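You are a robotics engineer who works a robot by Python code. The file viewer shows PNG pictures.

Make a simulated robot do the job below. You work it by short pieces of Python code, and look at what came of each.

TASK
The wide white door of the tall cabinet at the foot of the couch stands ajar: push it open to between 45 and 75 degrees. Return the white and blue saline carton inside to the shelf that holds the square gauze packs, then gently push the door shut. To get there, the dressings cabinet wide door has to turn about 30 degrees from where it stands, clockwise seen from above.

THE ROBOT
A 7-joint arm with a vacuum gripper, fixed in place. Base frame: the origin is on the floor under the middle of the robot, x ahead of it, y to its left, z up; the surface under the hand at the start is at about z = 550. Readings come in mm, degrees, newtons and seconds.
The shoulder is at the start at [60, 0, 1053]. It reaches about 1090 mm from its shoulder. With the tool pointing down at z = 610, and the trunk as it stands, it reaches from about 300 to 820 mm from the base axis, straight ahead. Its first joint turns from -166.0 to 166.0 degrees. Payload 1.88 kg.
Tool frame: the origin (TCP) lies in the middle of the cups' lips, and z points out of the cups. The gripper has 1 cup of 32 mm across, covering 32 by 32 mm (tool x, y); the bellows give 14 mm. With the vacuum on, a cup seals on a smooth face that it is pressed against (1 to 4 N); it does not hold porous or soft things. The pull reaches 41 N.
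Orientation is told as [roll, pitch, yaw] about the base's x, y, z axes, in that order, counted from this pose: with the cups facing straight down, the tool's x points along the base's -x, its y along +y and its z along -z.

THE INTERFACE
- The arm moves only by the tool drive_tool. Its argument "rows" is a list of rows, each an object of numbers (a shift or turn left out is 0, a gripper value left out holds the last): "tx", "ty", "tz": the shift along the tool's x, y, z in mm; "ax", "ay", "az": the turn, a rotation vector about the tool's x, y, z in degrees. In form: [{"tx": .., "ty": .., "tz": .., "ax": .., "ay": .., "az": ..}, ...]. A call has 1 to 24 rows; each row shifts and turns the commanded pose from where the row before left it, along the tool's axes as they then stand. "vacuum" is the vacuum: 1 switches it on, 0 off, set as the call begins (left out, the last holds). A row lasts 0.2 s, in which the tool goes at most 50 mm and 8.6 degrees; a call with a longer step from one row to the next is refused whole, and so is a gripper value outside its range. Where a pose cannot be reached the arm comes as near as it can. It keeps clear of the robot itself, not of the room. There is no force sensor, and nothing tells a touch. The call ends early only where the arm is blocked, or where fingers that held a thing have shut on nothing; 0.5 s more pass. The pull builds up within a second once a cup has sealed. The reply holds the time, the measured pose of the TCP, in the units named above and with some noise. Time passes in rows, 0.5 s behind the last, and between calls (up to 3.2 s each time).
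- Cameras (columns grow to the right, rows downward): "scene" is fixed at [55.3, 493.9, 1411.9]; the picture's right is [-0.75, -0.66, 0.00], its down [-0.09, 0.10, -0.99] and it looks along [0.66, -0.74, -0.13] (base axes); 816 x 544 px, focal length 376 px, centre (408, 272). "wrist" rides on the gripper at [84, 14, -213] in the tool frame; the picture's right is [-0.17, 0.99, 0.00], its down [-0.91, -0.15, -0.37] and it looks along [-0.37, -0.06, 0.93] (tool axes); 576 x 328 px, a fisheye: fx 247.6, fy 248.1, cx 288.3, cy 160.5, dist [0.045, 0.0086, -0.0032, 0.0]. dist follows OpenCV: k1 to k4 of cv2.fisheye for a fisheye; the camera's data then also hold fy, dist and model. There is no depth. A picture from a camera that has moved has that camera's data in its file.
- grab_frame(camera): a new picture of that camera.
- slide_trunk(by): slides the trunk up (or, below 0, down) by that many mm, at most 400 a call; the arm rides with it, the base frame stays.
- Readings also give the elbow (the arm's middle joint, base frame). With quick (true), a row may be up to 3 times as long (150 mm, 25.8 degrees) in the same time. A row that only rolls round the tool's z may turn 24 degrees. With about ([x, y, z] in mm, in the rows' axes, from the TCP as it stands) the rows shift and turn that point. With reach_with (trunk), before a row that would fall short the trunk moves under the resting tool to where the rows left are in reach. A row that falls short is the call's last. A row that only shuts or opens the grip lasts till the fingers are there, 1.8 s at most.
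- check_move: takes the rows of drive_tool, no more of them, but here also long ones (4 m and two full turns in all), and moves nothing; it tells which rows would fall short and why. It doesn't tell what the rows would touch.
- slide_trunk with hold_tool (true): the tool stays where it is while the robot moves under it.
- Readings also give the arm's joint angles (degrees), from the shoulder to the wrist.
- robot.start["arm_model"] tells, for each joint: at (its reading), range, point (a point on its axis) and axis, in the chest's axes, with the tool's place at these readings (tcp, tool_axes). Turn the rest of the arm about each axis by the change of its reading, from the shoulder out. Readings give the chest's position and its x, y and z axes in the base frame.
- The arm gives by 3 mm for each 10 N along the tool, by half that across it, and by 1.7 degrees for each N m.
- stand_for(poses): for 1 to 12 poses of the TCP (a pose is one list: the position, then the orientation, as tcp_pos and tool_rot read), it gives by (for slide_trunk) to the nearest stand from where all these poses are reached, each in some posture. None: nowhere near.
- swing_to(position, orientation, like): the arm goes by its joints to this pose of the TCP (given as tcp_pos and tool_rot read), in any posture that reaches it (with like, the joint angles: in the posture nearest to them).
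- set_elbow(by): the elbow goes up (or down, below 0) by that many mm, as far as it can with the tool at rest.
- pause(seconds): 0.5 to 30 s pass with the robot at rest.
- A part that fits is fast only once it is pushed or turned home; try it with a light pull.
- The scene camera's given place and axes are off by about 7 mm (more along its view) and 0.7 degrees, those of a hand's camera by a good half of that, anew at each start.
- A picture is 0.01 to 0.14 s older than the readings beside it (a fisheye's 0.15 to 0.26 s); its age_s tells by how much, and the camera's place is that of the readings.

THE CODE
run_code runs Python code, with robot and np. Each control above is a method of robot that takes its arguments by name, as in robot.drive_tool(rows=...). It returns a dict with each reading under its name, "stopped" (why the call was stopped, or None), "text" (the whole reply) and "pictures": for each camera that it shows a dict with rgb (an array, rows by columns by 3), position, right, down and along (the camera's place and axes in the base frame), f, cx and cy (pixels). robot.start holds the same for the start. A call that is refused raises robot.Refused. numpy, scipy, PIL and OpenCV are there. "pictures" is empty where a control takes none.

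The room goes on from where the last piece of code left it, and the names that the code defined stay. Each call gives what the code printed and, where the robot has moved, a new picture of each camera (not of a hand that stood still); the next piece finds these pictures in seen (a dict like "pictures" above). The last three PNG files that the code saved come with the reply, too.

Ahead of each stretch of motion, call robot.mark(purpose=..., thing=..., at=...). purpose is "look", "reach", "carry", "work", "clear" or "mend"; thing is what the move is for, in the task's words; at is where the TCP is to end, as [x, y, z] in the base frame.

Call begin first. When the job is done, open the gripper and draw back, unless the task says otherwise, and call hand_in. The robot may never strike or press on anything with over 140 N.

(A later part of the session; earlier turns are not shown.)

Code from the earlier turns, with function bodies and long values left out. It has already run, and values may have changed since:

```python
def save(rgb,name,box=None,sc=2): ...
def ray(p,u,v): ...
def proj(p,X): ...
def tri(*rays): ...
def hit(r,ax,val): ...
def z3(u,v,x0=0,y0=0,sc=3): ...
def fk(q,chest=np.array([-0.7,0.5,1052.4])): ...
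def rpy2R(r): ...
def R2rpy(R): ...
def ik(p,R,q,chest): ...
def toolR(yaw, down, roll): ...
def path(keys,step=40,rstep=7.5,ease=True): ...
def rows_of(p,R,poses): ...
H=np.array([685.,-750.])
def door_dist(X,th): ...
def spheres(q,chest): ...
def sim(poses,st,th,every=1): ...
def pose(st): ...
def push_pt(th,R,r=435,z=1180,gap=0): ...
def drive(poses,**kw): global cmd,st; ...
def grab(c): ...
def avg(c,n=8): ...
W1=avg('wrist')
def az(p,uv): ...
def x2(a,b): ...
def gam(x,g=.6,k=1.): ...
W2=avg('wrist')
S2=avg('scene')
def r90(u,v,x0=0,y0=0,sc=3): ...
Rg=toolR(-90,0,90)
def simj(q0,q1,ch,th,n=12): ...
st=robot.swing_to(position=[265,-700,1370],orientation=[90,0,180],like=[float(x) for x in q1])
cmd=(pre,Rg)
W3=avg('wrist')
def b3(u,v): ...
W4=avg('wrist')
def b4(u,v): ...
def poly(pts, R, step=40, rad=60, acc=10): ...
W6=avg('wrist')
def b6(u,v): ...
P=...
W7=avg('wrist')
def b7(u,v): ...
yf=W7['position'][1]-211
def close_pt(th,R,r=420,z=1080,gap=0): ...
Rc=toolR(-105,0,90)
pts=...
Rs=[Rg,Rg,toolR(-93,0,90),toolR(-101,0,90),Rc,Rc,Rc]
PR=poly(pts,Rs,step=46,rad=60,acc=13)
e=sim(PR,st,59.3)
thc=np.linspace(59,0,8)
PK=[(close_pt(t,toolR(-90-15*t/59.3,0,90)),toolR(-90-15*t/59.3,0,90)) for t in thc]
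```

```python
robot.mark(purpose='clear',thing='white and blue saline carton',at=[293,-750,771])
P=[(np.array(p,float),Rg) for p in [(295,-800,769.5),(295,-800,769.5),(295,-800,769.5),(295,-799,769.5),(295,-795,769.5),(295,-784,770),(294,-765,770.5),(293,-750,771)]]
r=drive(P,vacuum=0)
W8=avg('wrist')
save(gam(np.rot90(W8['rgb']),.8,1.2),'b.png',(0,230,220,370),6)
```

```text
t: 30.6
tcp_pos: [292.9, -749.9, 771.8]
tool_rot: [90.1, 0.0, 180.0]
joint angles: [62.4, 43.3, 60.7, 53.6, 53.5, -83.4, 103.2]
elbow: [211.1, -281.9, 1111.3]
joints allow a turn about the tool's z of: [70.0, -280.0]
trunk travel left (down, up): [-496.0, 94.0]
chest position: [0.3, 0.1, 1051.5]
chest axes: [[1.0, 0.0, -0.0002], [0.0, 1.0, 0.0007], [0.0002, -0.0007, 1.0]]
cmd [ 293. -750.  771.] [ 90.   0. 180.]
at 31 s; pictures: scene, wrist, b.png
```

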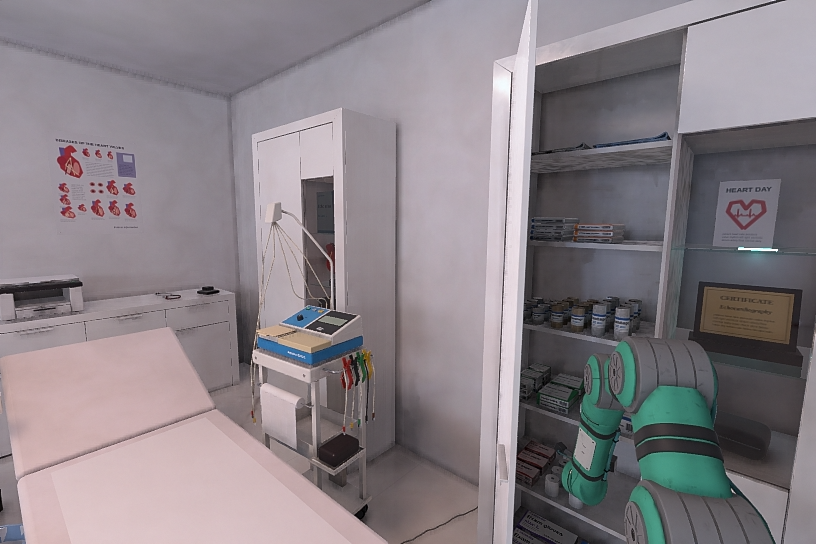

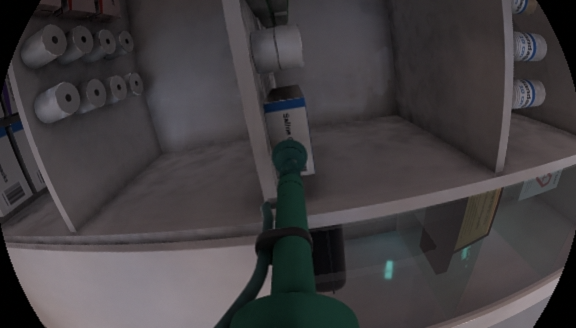

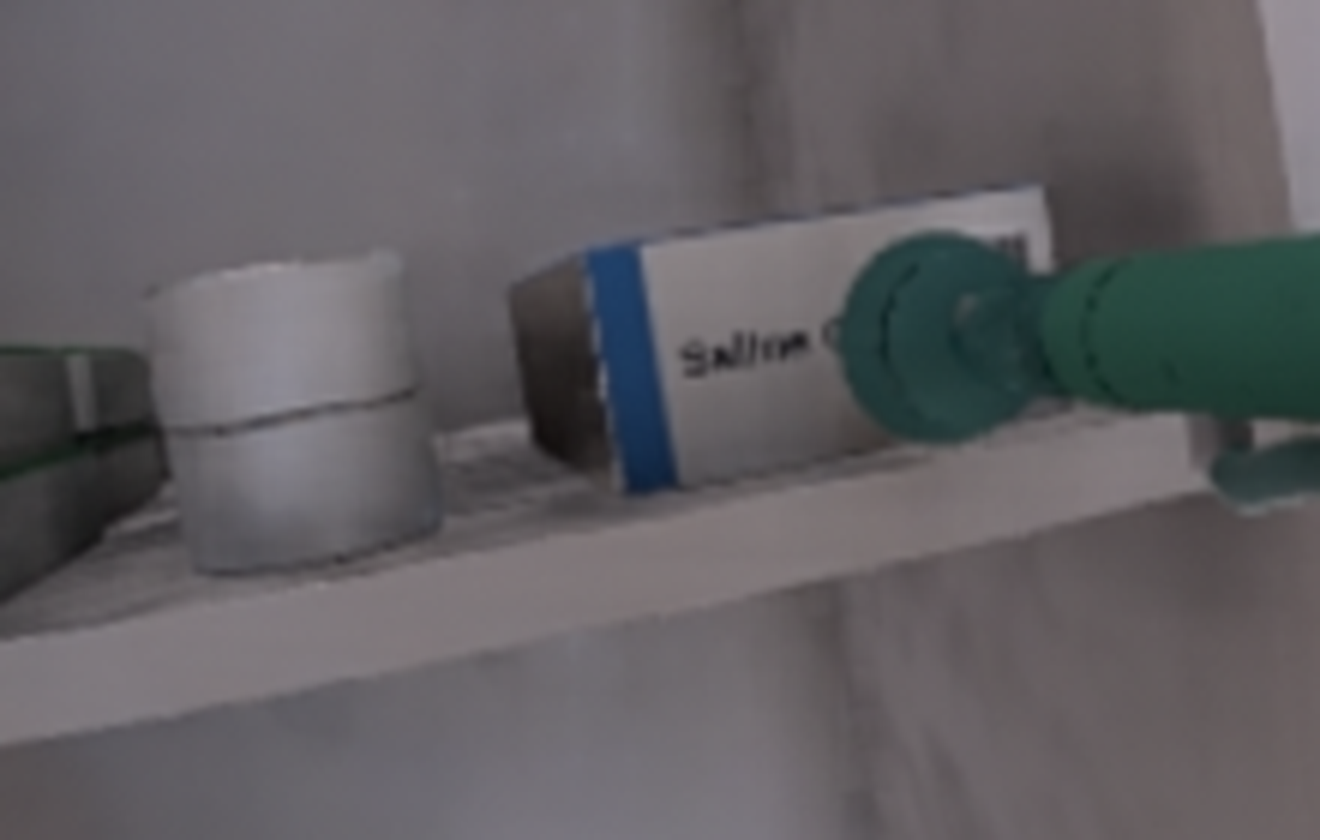

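```python
def b8(u,v): return ray(W8,*r90(u,v,0,230,6))
print([hit(b8(*uv),1,-798) for uv in [(582,250),(623,494),(1042,185)]])
Rc=toolR(-100,0,90)
pts=[cmd[0],(250,-555,880),(285,-400,1030),(390,-268,1080),(495,-280,1080),close_pt(59.3,Rc,gap=24)]
Rs=[Rg,toolR(-91,0,90),toolR(-98,0,90),Rc,Rc,Rc]
PR=poly(pts,Rs,step=46,rad=60,acc=13)
print(len(PR));e=sim(PR,st,59.3)
c=robot.check_move(rows=rows_of(*cmd,PR))['text'];print(c)
if c.startswith('every row'):
    robot.mark(purpose='reach',thing='wide white door',at=[float(x) for x in PR[-1][0]])
    r=drive(PR)
    W9=avg('wrist');S9=avg('scene')
    save(gam(np.rot90(W9['rgb']),.8,1.1),'a.png',None,3)
    save(S9['rgb'],'b.png',(400,0,816,544),3)
```

```text
[array([ 340.1, -798. ,  796. ]), array([ 340.2, -798. ,  752.8]), array([ 251.2, -798. ,  795.6])]
20
0 [ 290.6 -739.   777.1] [ 61.9  40.9  62.2  55.5  54.3 -84.5 103.9] e0 cam 101 elbow [ 207.7 -277.3 1118.7]
1 [ 285.7 -717.1  789.4] [ 61.1  35.9  65.1  59.4  55.8 -86.7 105.4] e0 cam 93 elbow [ 206.5 -265.9 1136.4]
2 [ 278.5 -684.1  807.8] [ 59.8  28.5  69.   65.3  58.2 -89.6 107.4] e0 cam 82 elbow [ 204.1 -247.4 1161.4]
3 [ 269.9 -645.3  829.6] [ 57.9  20.   72.8  72.3  61.2 -92.6 109.5] e0 cam 70 elbow [ 200.3 -223.9 1189.2]
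4 [ 261.3 -606.4  851.3] [ 55.6  11.7  75.8  79.6  64.5 -95.2 111.2] e0 cam 57 elbow [ 195.4 -198.4 1215.4]
5 [ 255.8 -568.3  875.1] [ 52.6   3.5  77.6  87.2  68.5 -97.  112.2] e0 cam 48 elbow [ 190.1 -170.1 1241.7]
6 [ 256.3 -532.5  902.9] [ 47.5  -4.1  77.6  94.3  74.9 -97.6 111.1] e0 cam 46 elbow [ 186.4 -138.4 1268.3]
7 [ 262.5 -499.7  933.5] [ 41.3 -10.5  75.7 100.3  82.8 -97.5 108.2] e0 cam 51 elbow [ 180.7 -106.2 1294.1]
8 [ 269.7 -467.6  964.6] [ 34.5 -15.9  73.  105.4  91.4 -97.8 104.4] e0 cam 66 elbow [ 169.9  -75.9 1317.4]
9 [ 277.2 -435.3  995.6] [ 27.5 -20.5  69.8 109.2 100.6 -99.1 100.2] e0 cam 86 elbow [ 154.5  -49.5 1337.1]
10 [ 290.5 -401.5 1022.5] [  19.8  -23.1   67.1  110.2  111.3 -102.4   96.6] e0 shaft 104 elbow [ 143.   -30.1 1349.7]
11 [ 311.8 -366.8 1042.1] [  12.1  -23.8   65.3  109.   120.9 -107.    94.6] e0 shaft 87 elbow [ 139.3  -17.3 1355.7]
12 [ 338.5 -332.7 1055.5] [   5.3  -22.1   64.3  105.1  129.9 -112.4   94.1] e0 shaft 66 elbow [ 147.6   -8.4 1356.1]
13 [ 366.6 -299.5 1068.1] [  -0.4  -19.2   63.3  100.   137.8 -118.    94.2] e0 shaft 50 elbow [ 160.7    0.4 1354.5]
14 [ 404.4 -277.1 1077.4] [  -3.5  -14.    61.9   92.9  142.7 -122.1   93.6] e0 shaft 44 elbow [ 185.1    7.5 1348.3]
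15 [ 449.1 -275.  1080. ] [  -3.4   -7.3   60.2   84.9  142.6 -122.8   91.1] e0 shaft 40 elbow [ 216.6    9.2 1336.9]
16 [ 488.1 -295.8 1080. ] [  -0.7   -1.    58.2   78.2  138.8 -120.5   87.1] e0 shaft 47 elbow [ 244.5    2.  1324.6]
17 [ 498.8 -332.1 1080. ] [   3.5    1.1   57.3   76.4  133.3 -116.1   83.6] e0 shaft 37 elbow [ 252.8  -12.2 1320.9]
18 [ 500.7 -357.6 1080. ] [   6.5    1.9   56.8   75.8  129.6 -113.1   81.6] e0 shaft 26 elbow [ 255.1  -22.4 1319.7]
19 [ 501.6 -370.4 1080. ] [   7.9    2.3   56.5   75.5  127.8 -111.6   80.7] e0 shaft 20 elbow [ 256.3  -27.6 1319. ]
every row is in reach
t: 35.7
tcp_pos: [502.5, -369.2, 1078.6]
tool_rot: [89.8, 0.0, 170.2]
joint angles: [7.8, 2.9, 55.1, 77.0, 127.7, -111.3, 81.1]
elbow: [260.5, -27.2, 1320.8]
joints allow a turn about the tool's z of: [100.0, -260.0]
trunk travel left (down, up): [-496.0, 94.0]
chest position: [-0.1, 1.6, 1051.4]
chest axes: [[1.0, 0.0, -0.0005], [0.0, 1.0, -0.0002], [0.0005, 0.0002, 1.0]]
cmd [ 501.6 -370.4 1080. ] [ 90.   0. 170.]
at 36 s; pictures: scene, wrist, a.png, b.png
```

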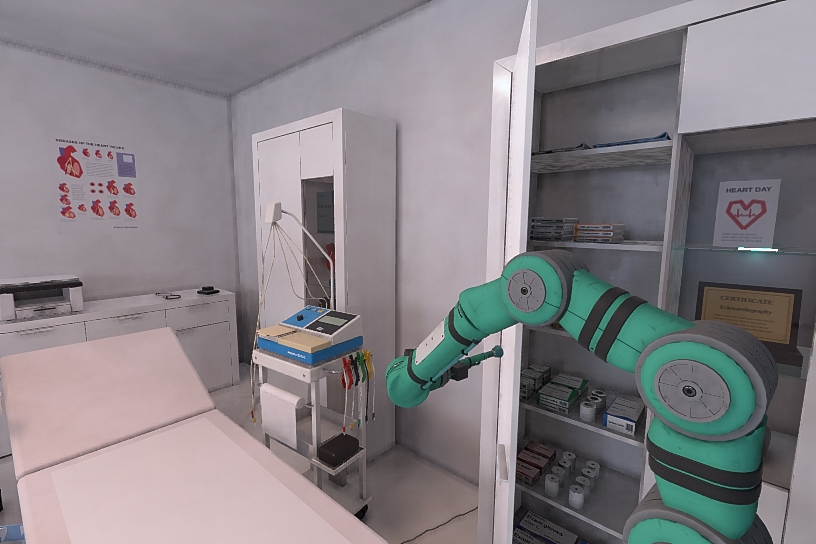

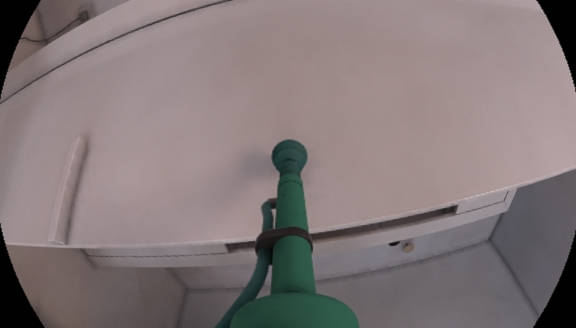

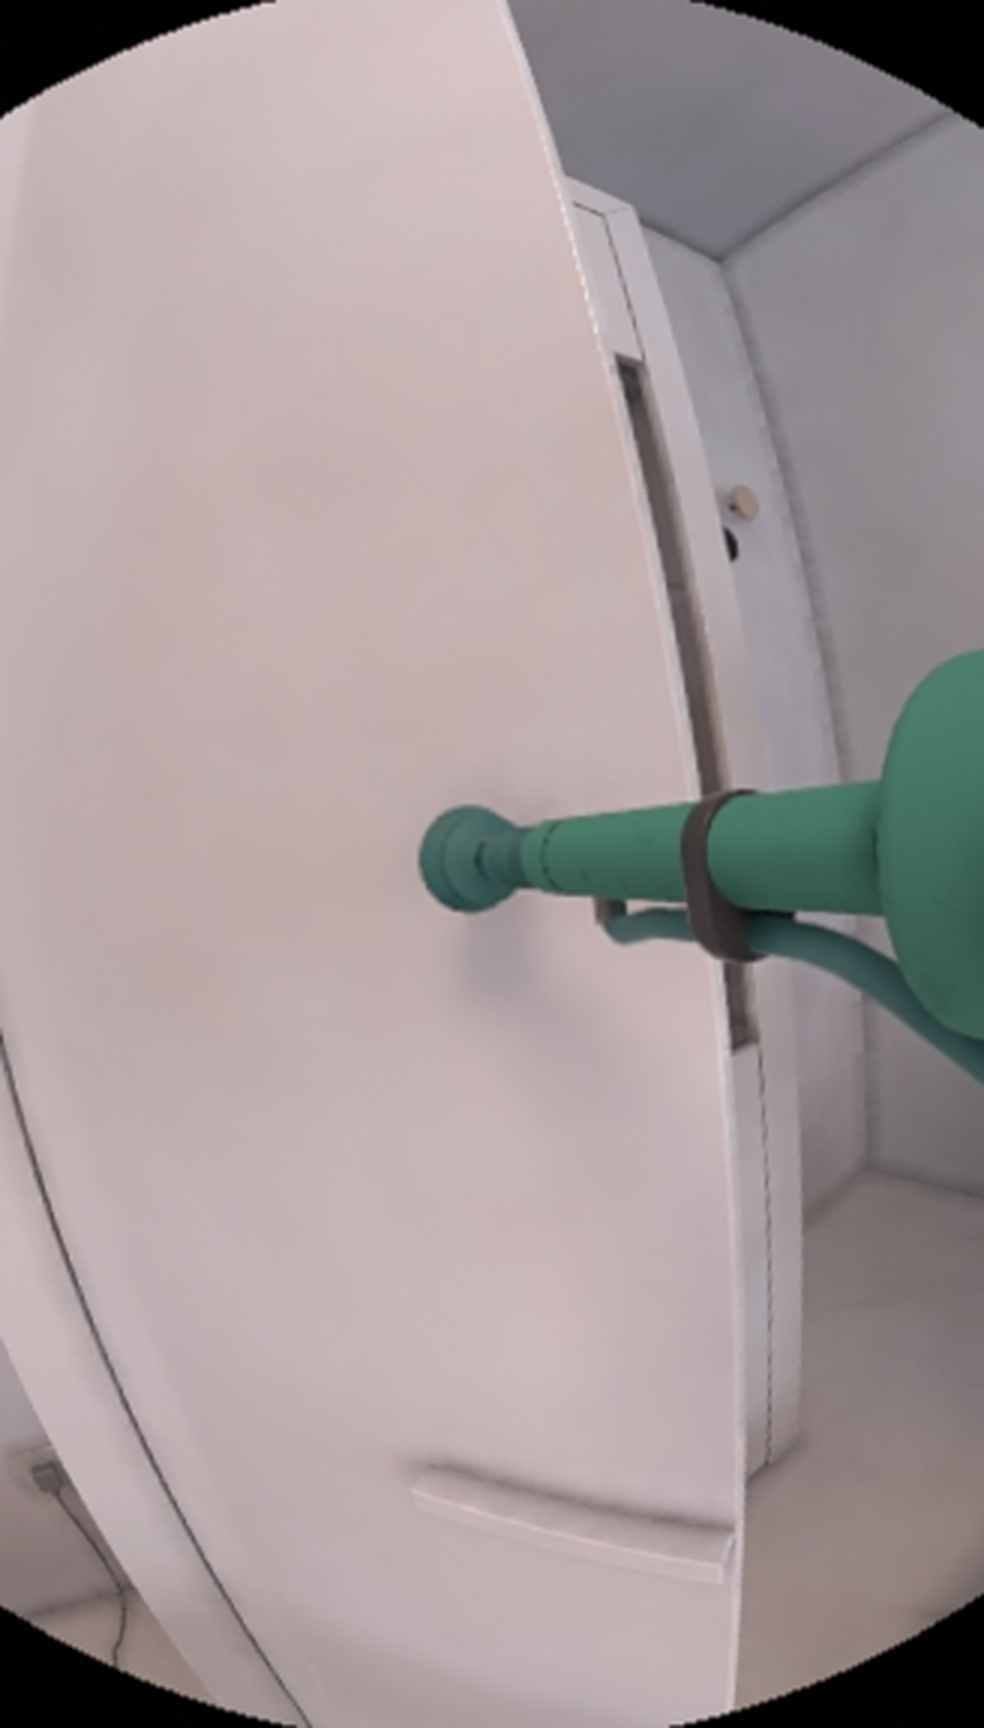

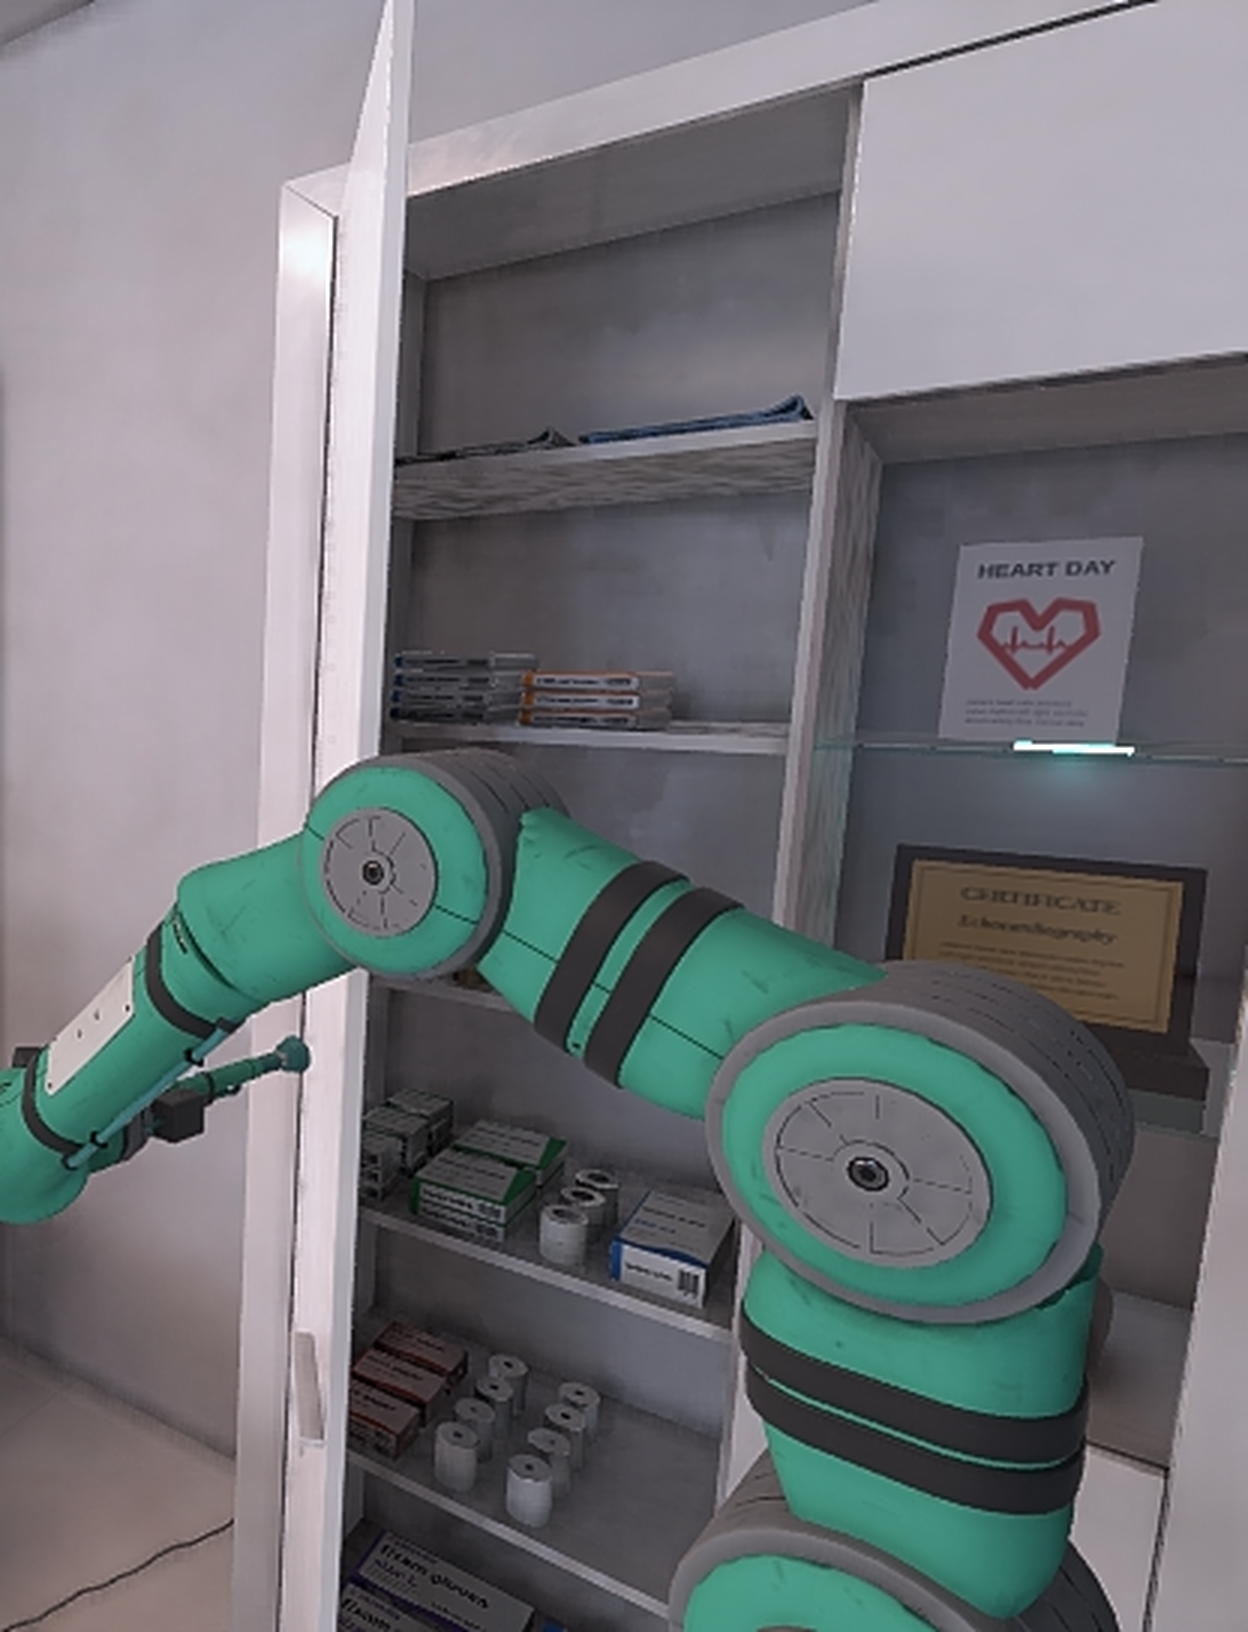

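```python
def Rk(t): return toolR(-90-10*np.clip((t-5)/54.3,0,1),0,90)
w=np.array([1.2,1.8,2.4,2.8]+[3.1]*13+[2.7,2.1,1.4,.7]);ths=59.3-np.cumsum(w)/w.sum()*(59.3-5.5)
PK=[(close_pt(59.3,Rc,gap=g),Rc) for g in (17,8,0)]+[(close_pt(t,Rk(t)),Rk(t)) for t in ths]
robot.mark(purpose='work',thing='wide white door',at=[265,-748,1080])
r=drive(PK)
W10=avg('wrist');S10=avg('scene')
save(gam(np.rot90(W10['rgb']),.9,1.),'a.png',None,3)
save(S10['rgb'],'b.png',(480,0,740,170),5)
```

```text
t: 41.5
tcp_pos: [266.8, -709.6, 1079.3]
tool_rot: [89.8, 0.1, 179.6]
joint angles: [62.4, -2.8, 55.1, 86.5, 52.5, -63.7, 85.0]
elbow: [139.2, -150.9, 1341.6]
joints allow a turn about the tool's z of: [100.0, -260.0]
trunk travel left (down, up): [-496.0, 94.0]
chest position: [0.2, -1.2, 1054.7]
chest axes: [[1.0, 0.0, 0.0], [0.0, 1.0, 0.0004], [0.0, -0.0004, 1.0]]
cmd [ 267.1 -708.2 1080. ] [ 90.    0.  179.9]
at 42 s; pictures: scene, wrist, a.png, b.png
```

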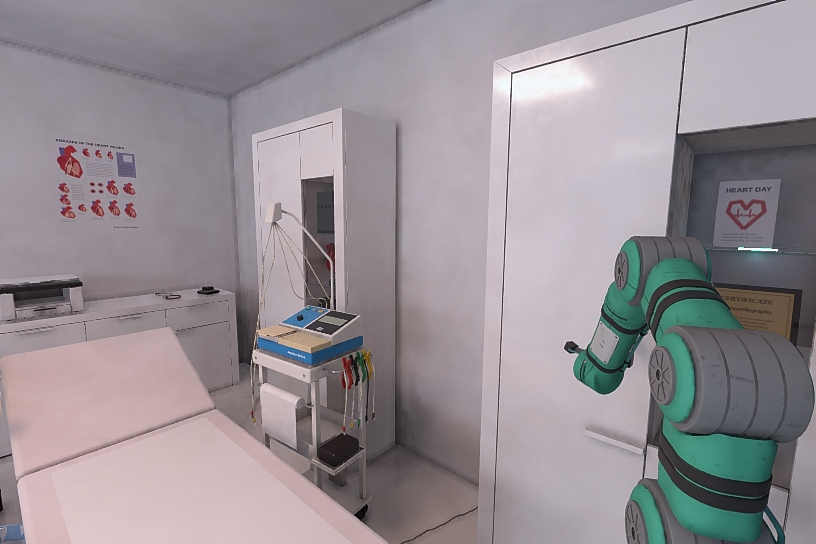

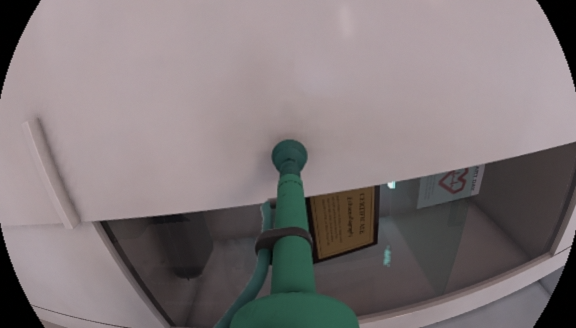

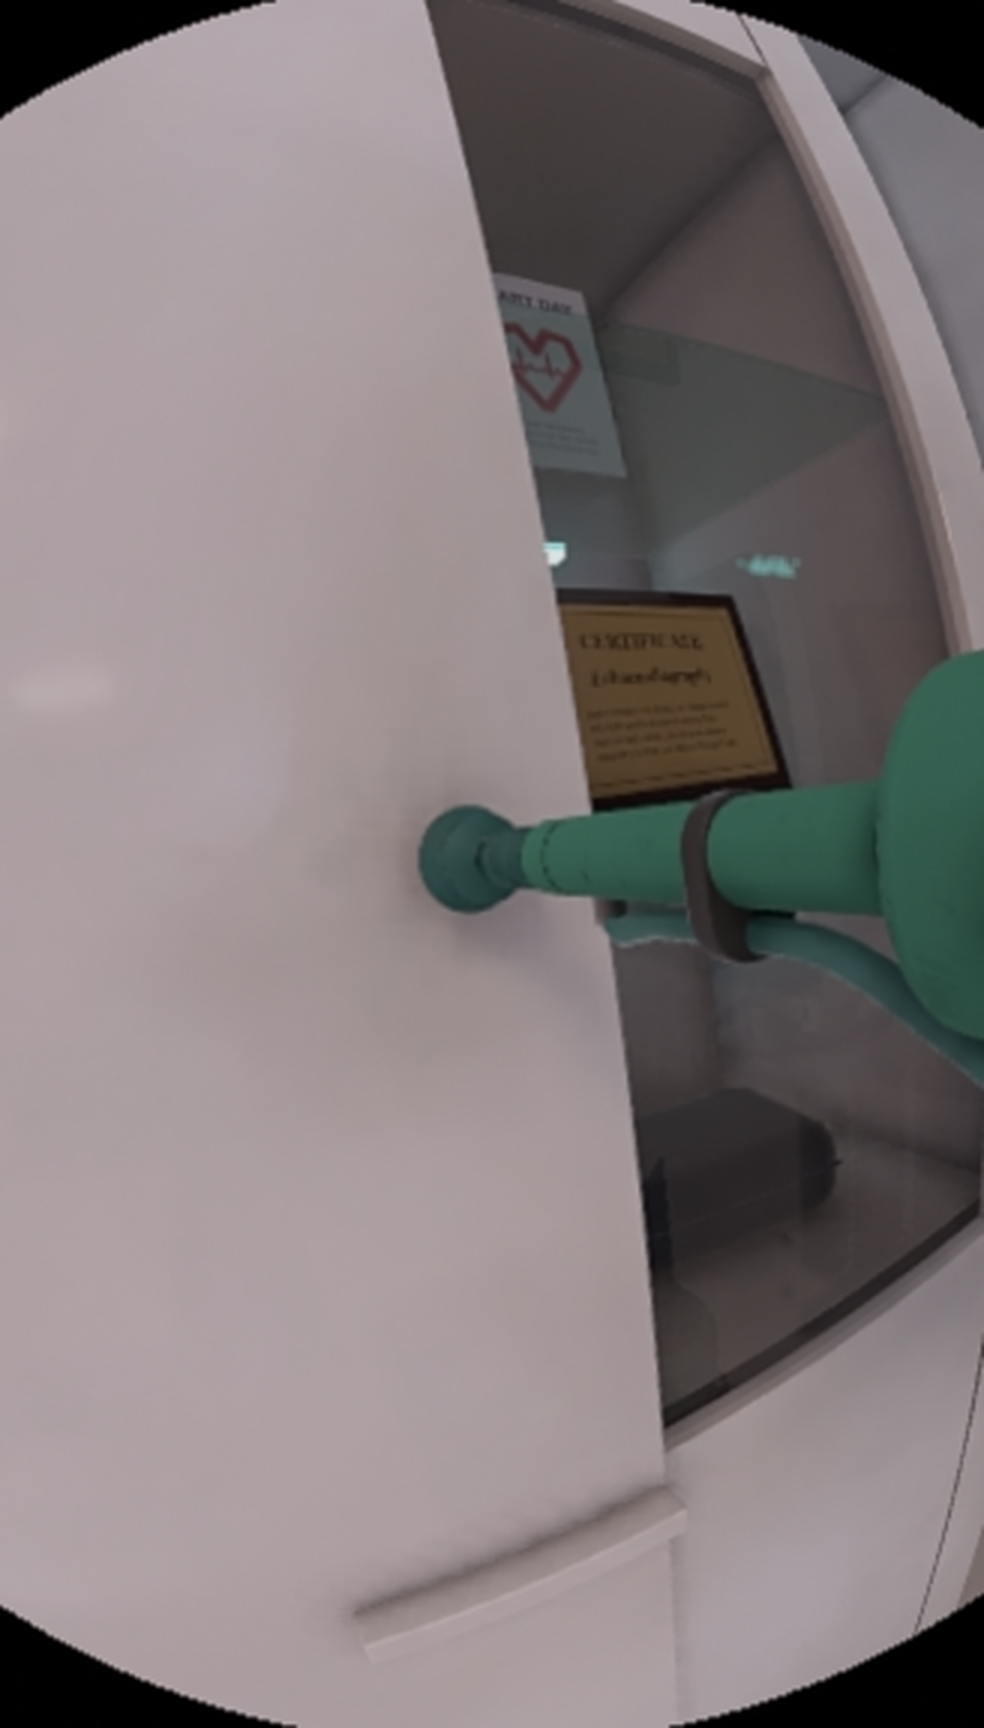

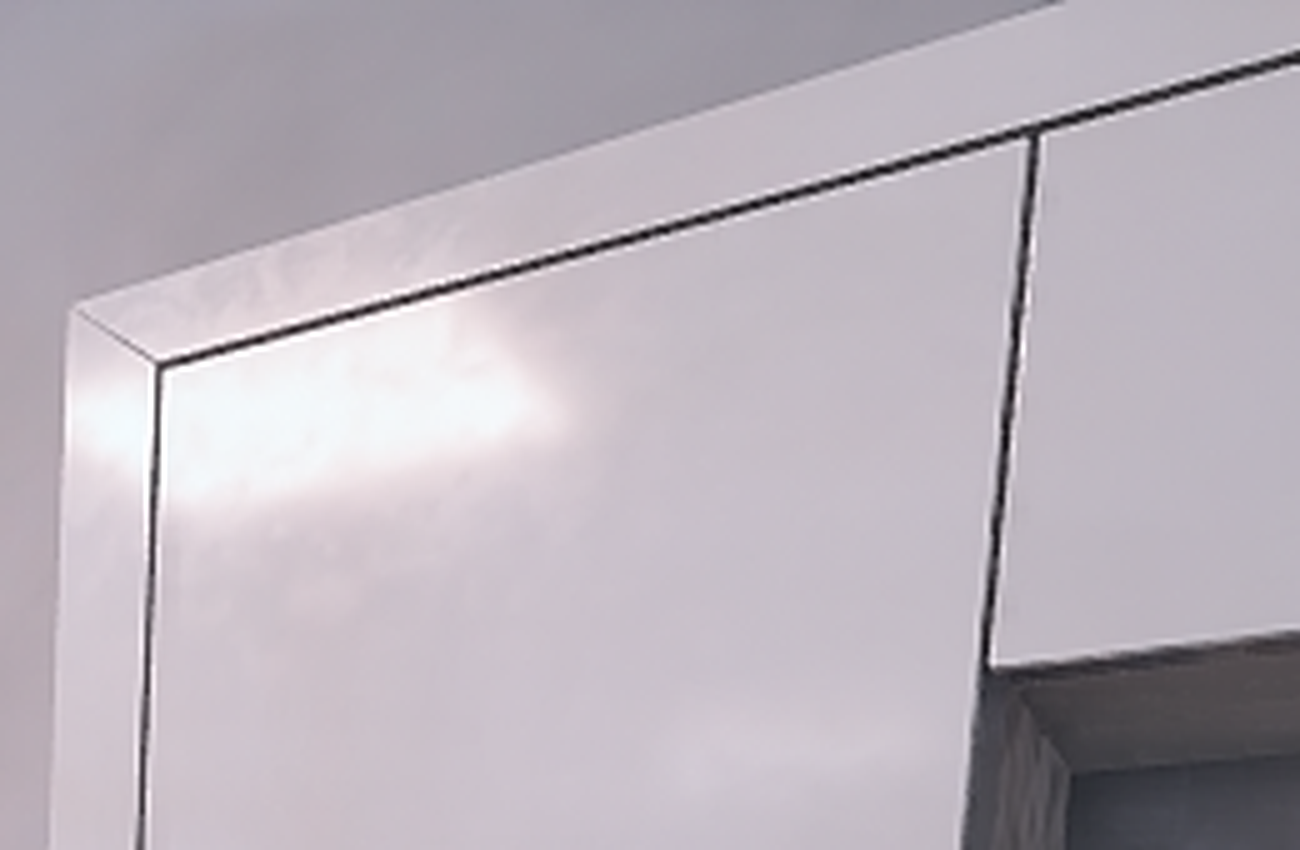

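```python
def top_edge(S):
    g=S['rgb'].mean(2);out=[]
    for u in list(range(600,680,2))+list(range(694,760,2)):
        v0=int(round(25.5-(u-686.5)*0.272));col=g[v0-4:v0+6,u];i=col.argmin();hi=col[-1];thr=(hi+col[i])/2
        j=i
        while col[j+1]<thr: j+=1
        out.append((u,v0-4+j+(thr-col[j])/(col[j+1]-col[j])))
    o=np.array(out);a=np.polyfit(*o[o[:,0]<686].T,1);b=np.polyfit(*o[o[:,0]>686].T,1)
    return np.polyval(a,686),np.polyval(b,686),a[0],b[0]
print('top edge row at the joint (door, neighbour), slopes',top_edge(S10))
print('rows per degree',proj(S10,[[200,-742,1900],[200,-733.5,1900]]))
print('free edge',x2(az(W10,r90(556,590)),az(S10,z3(968,760,480,0,5))))
print('lower panel corner',tri(ray(W10,*r90(667,1450)),b6(1178,452),ray(W1,*r90(890,1076,120,310,7))))
```

```text
top edge row at the joint (door, neighbour), slopes (np.float64(26.5048486918285), np.float64(26.544564697719295), np.float64(-0.2693443993598085), np.float64(-0.2703694541978357))
rows per degree [[690.1  25.7]
 [689.8  24.4]]
free edge [ 210.4 -733.1]
lower panel corner (array([ 203.9, -740.7,  762.7]), [1.0, 1.7, 2.5])
at 42 s; pictures: none, as the robot has not moved
```

```python
robot.mark(purpose='clear',thing='wide white door',at=[275,-590,1090])
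r=drive(poly([cmd[0],(275,-590,1090)],cmd[1],step=40,acc=12))
S11=avg('scene');print(top_edge(S11))
```

```text
t: 43.9
tcp_pos: [275.3, -589.9, 1091.0]
tool_rot: [89.8, 0.1, 179.8]
joint angles: [52.7, -19.1, 58.6, 102.7, 64.0, -71.6, 84.7]
elbow: [116.7, -72.0, 1368.2]
joints allow a turn about the tool's z of: [90.0, -270.0]
trunk travel left (down, up): [-496.0, 94.0]
chest position: [0.1, -0.9, 1054.7]
chest axes: [[1.0, 0.0, 0.0001], [0.0, 1.0, 0.0001], [-0.0001, -0.0001, 1.0]]
cmd [ 275. -590. 1090.] [ 90.    0.  179.9]
(np.float64(26.50420837319197), np.float64(26.54338698734165), np.float64(-0.2693330874882867), np.float64(-0.2703381401072012))
at 44 s; pictures: scene, wrist
```

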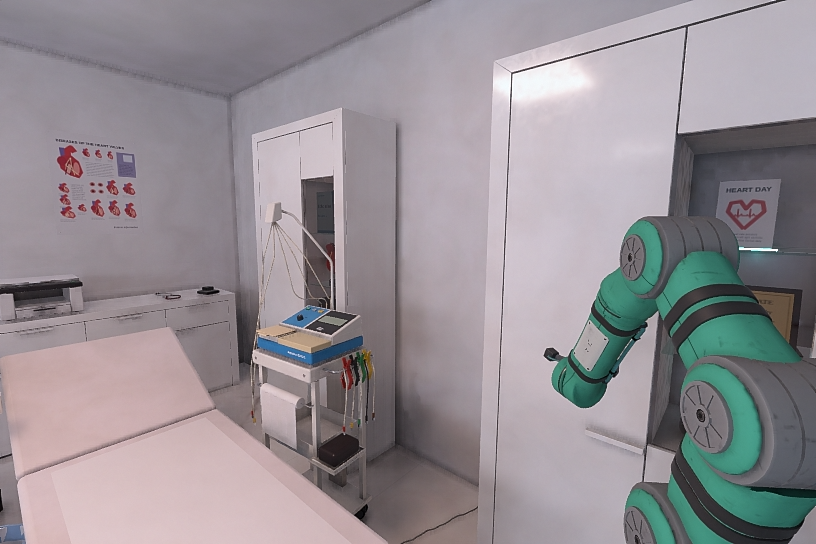

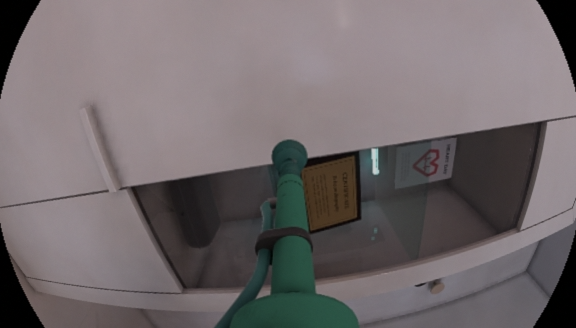

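Request:
hand_in()

```text
Handed in.
```

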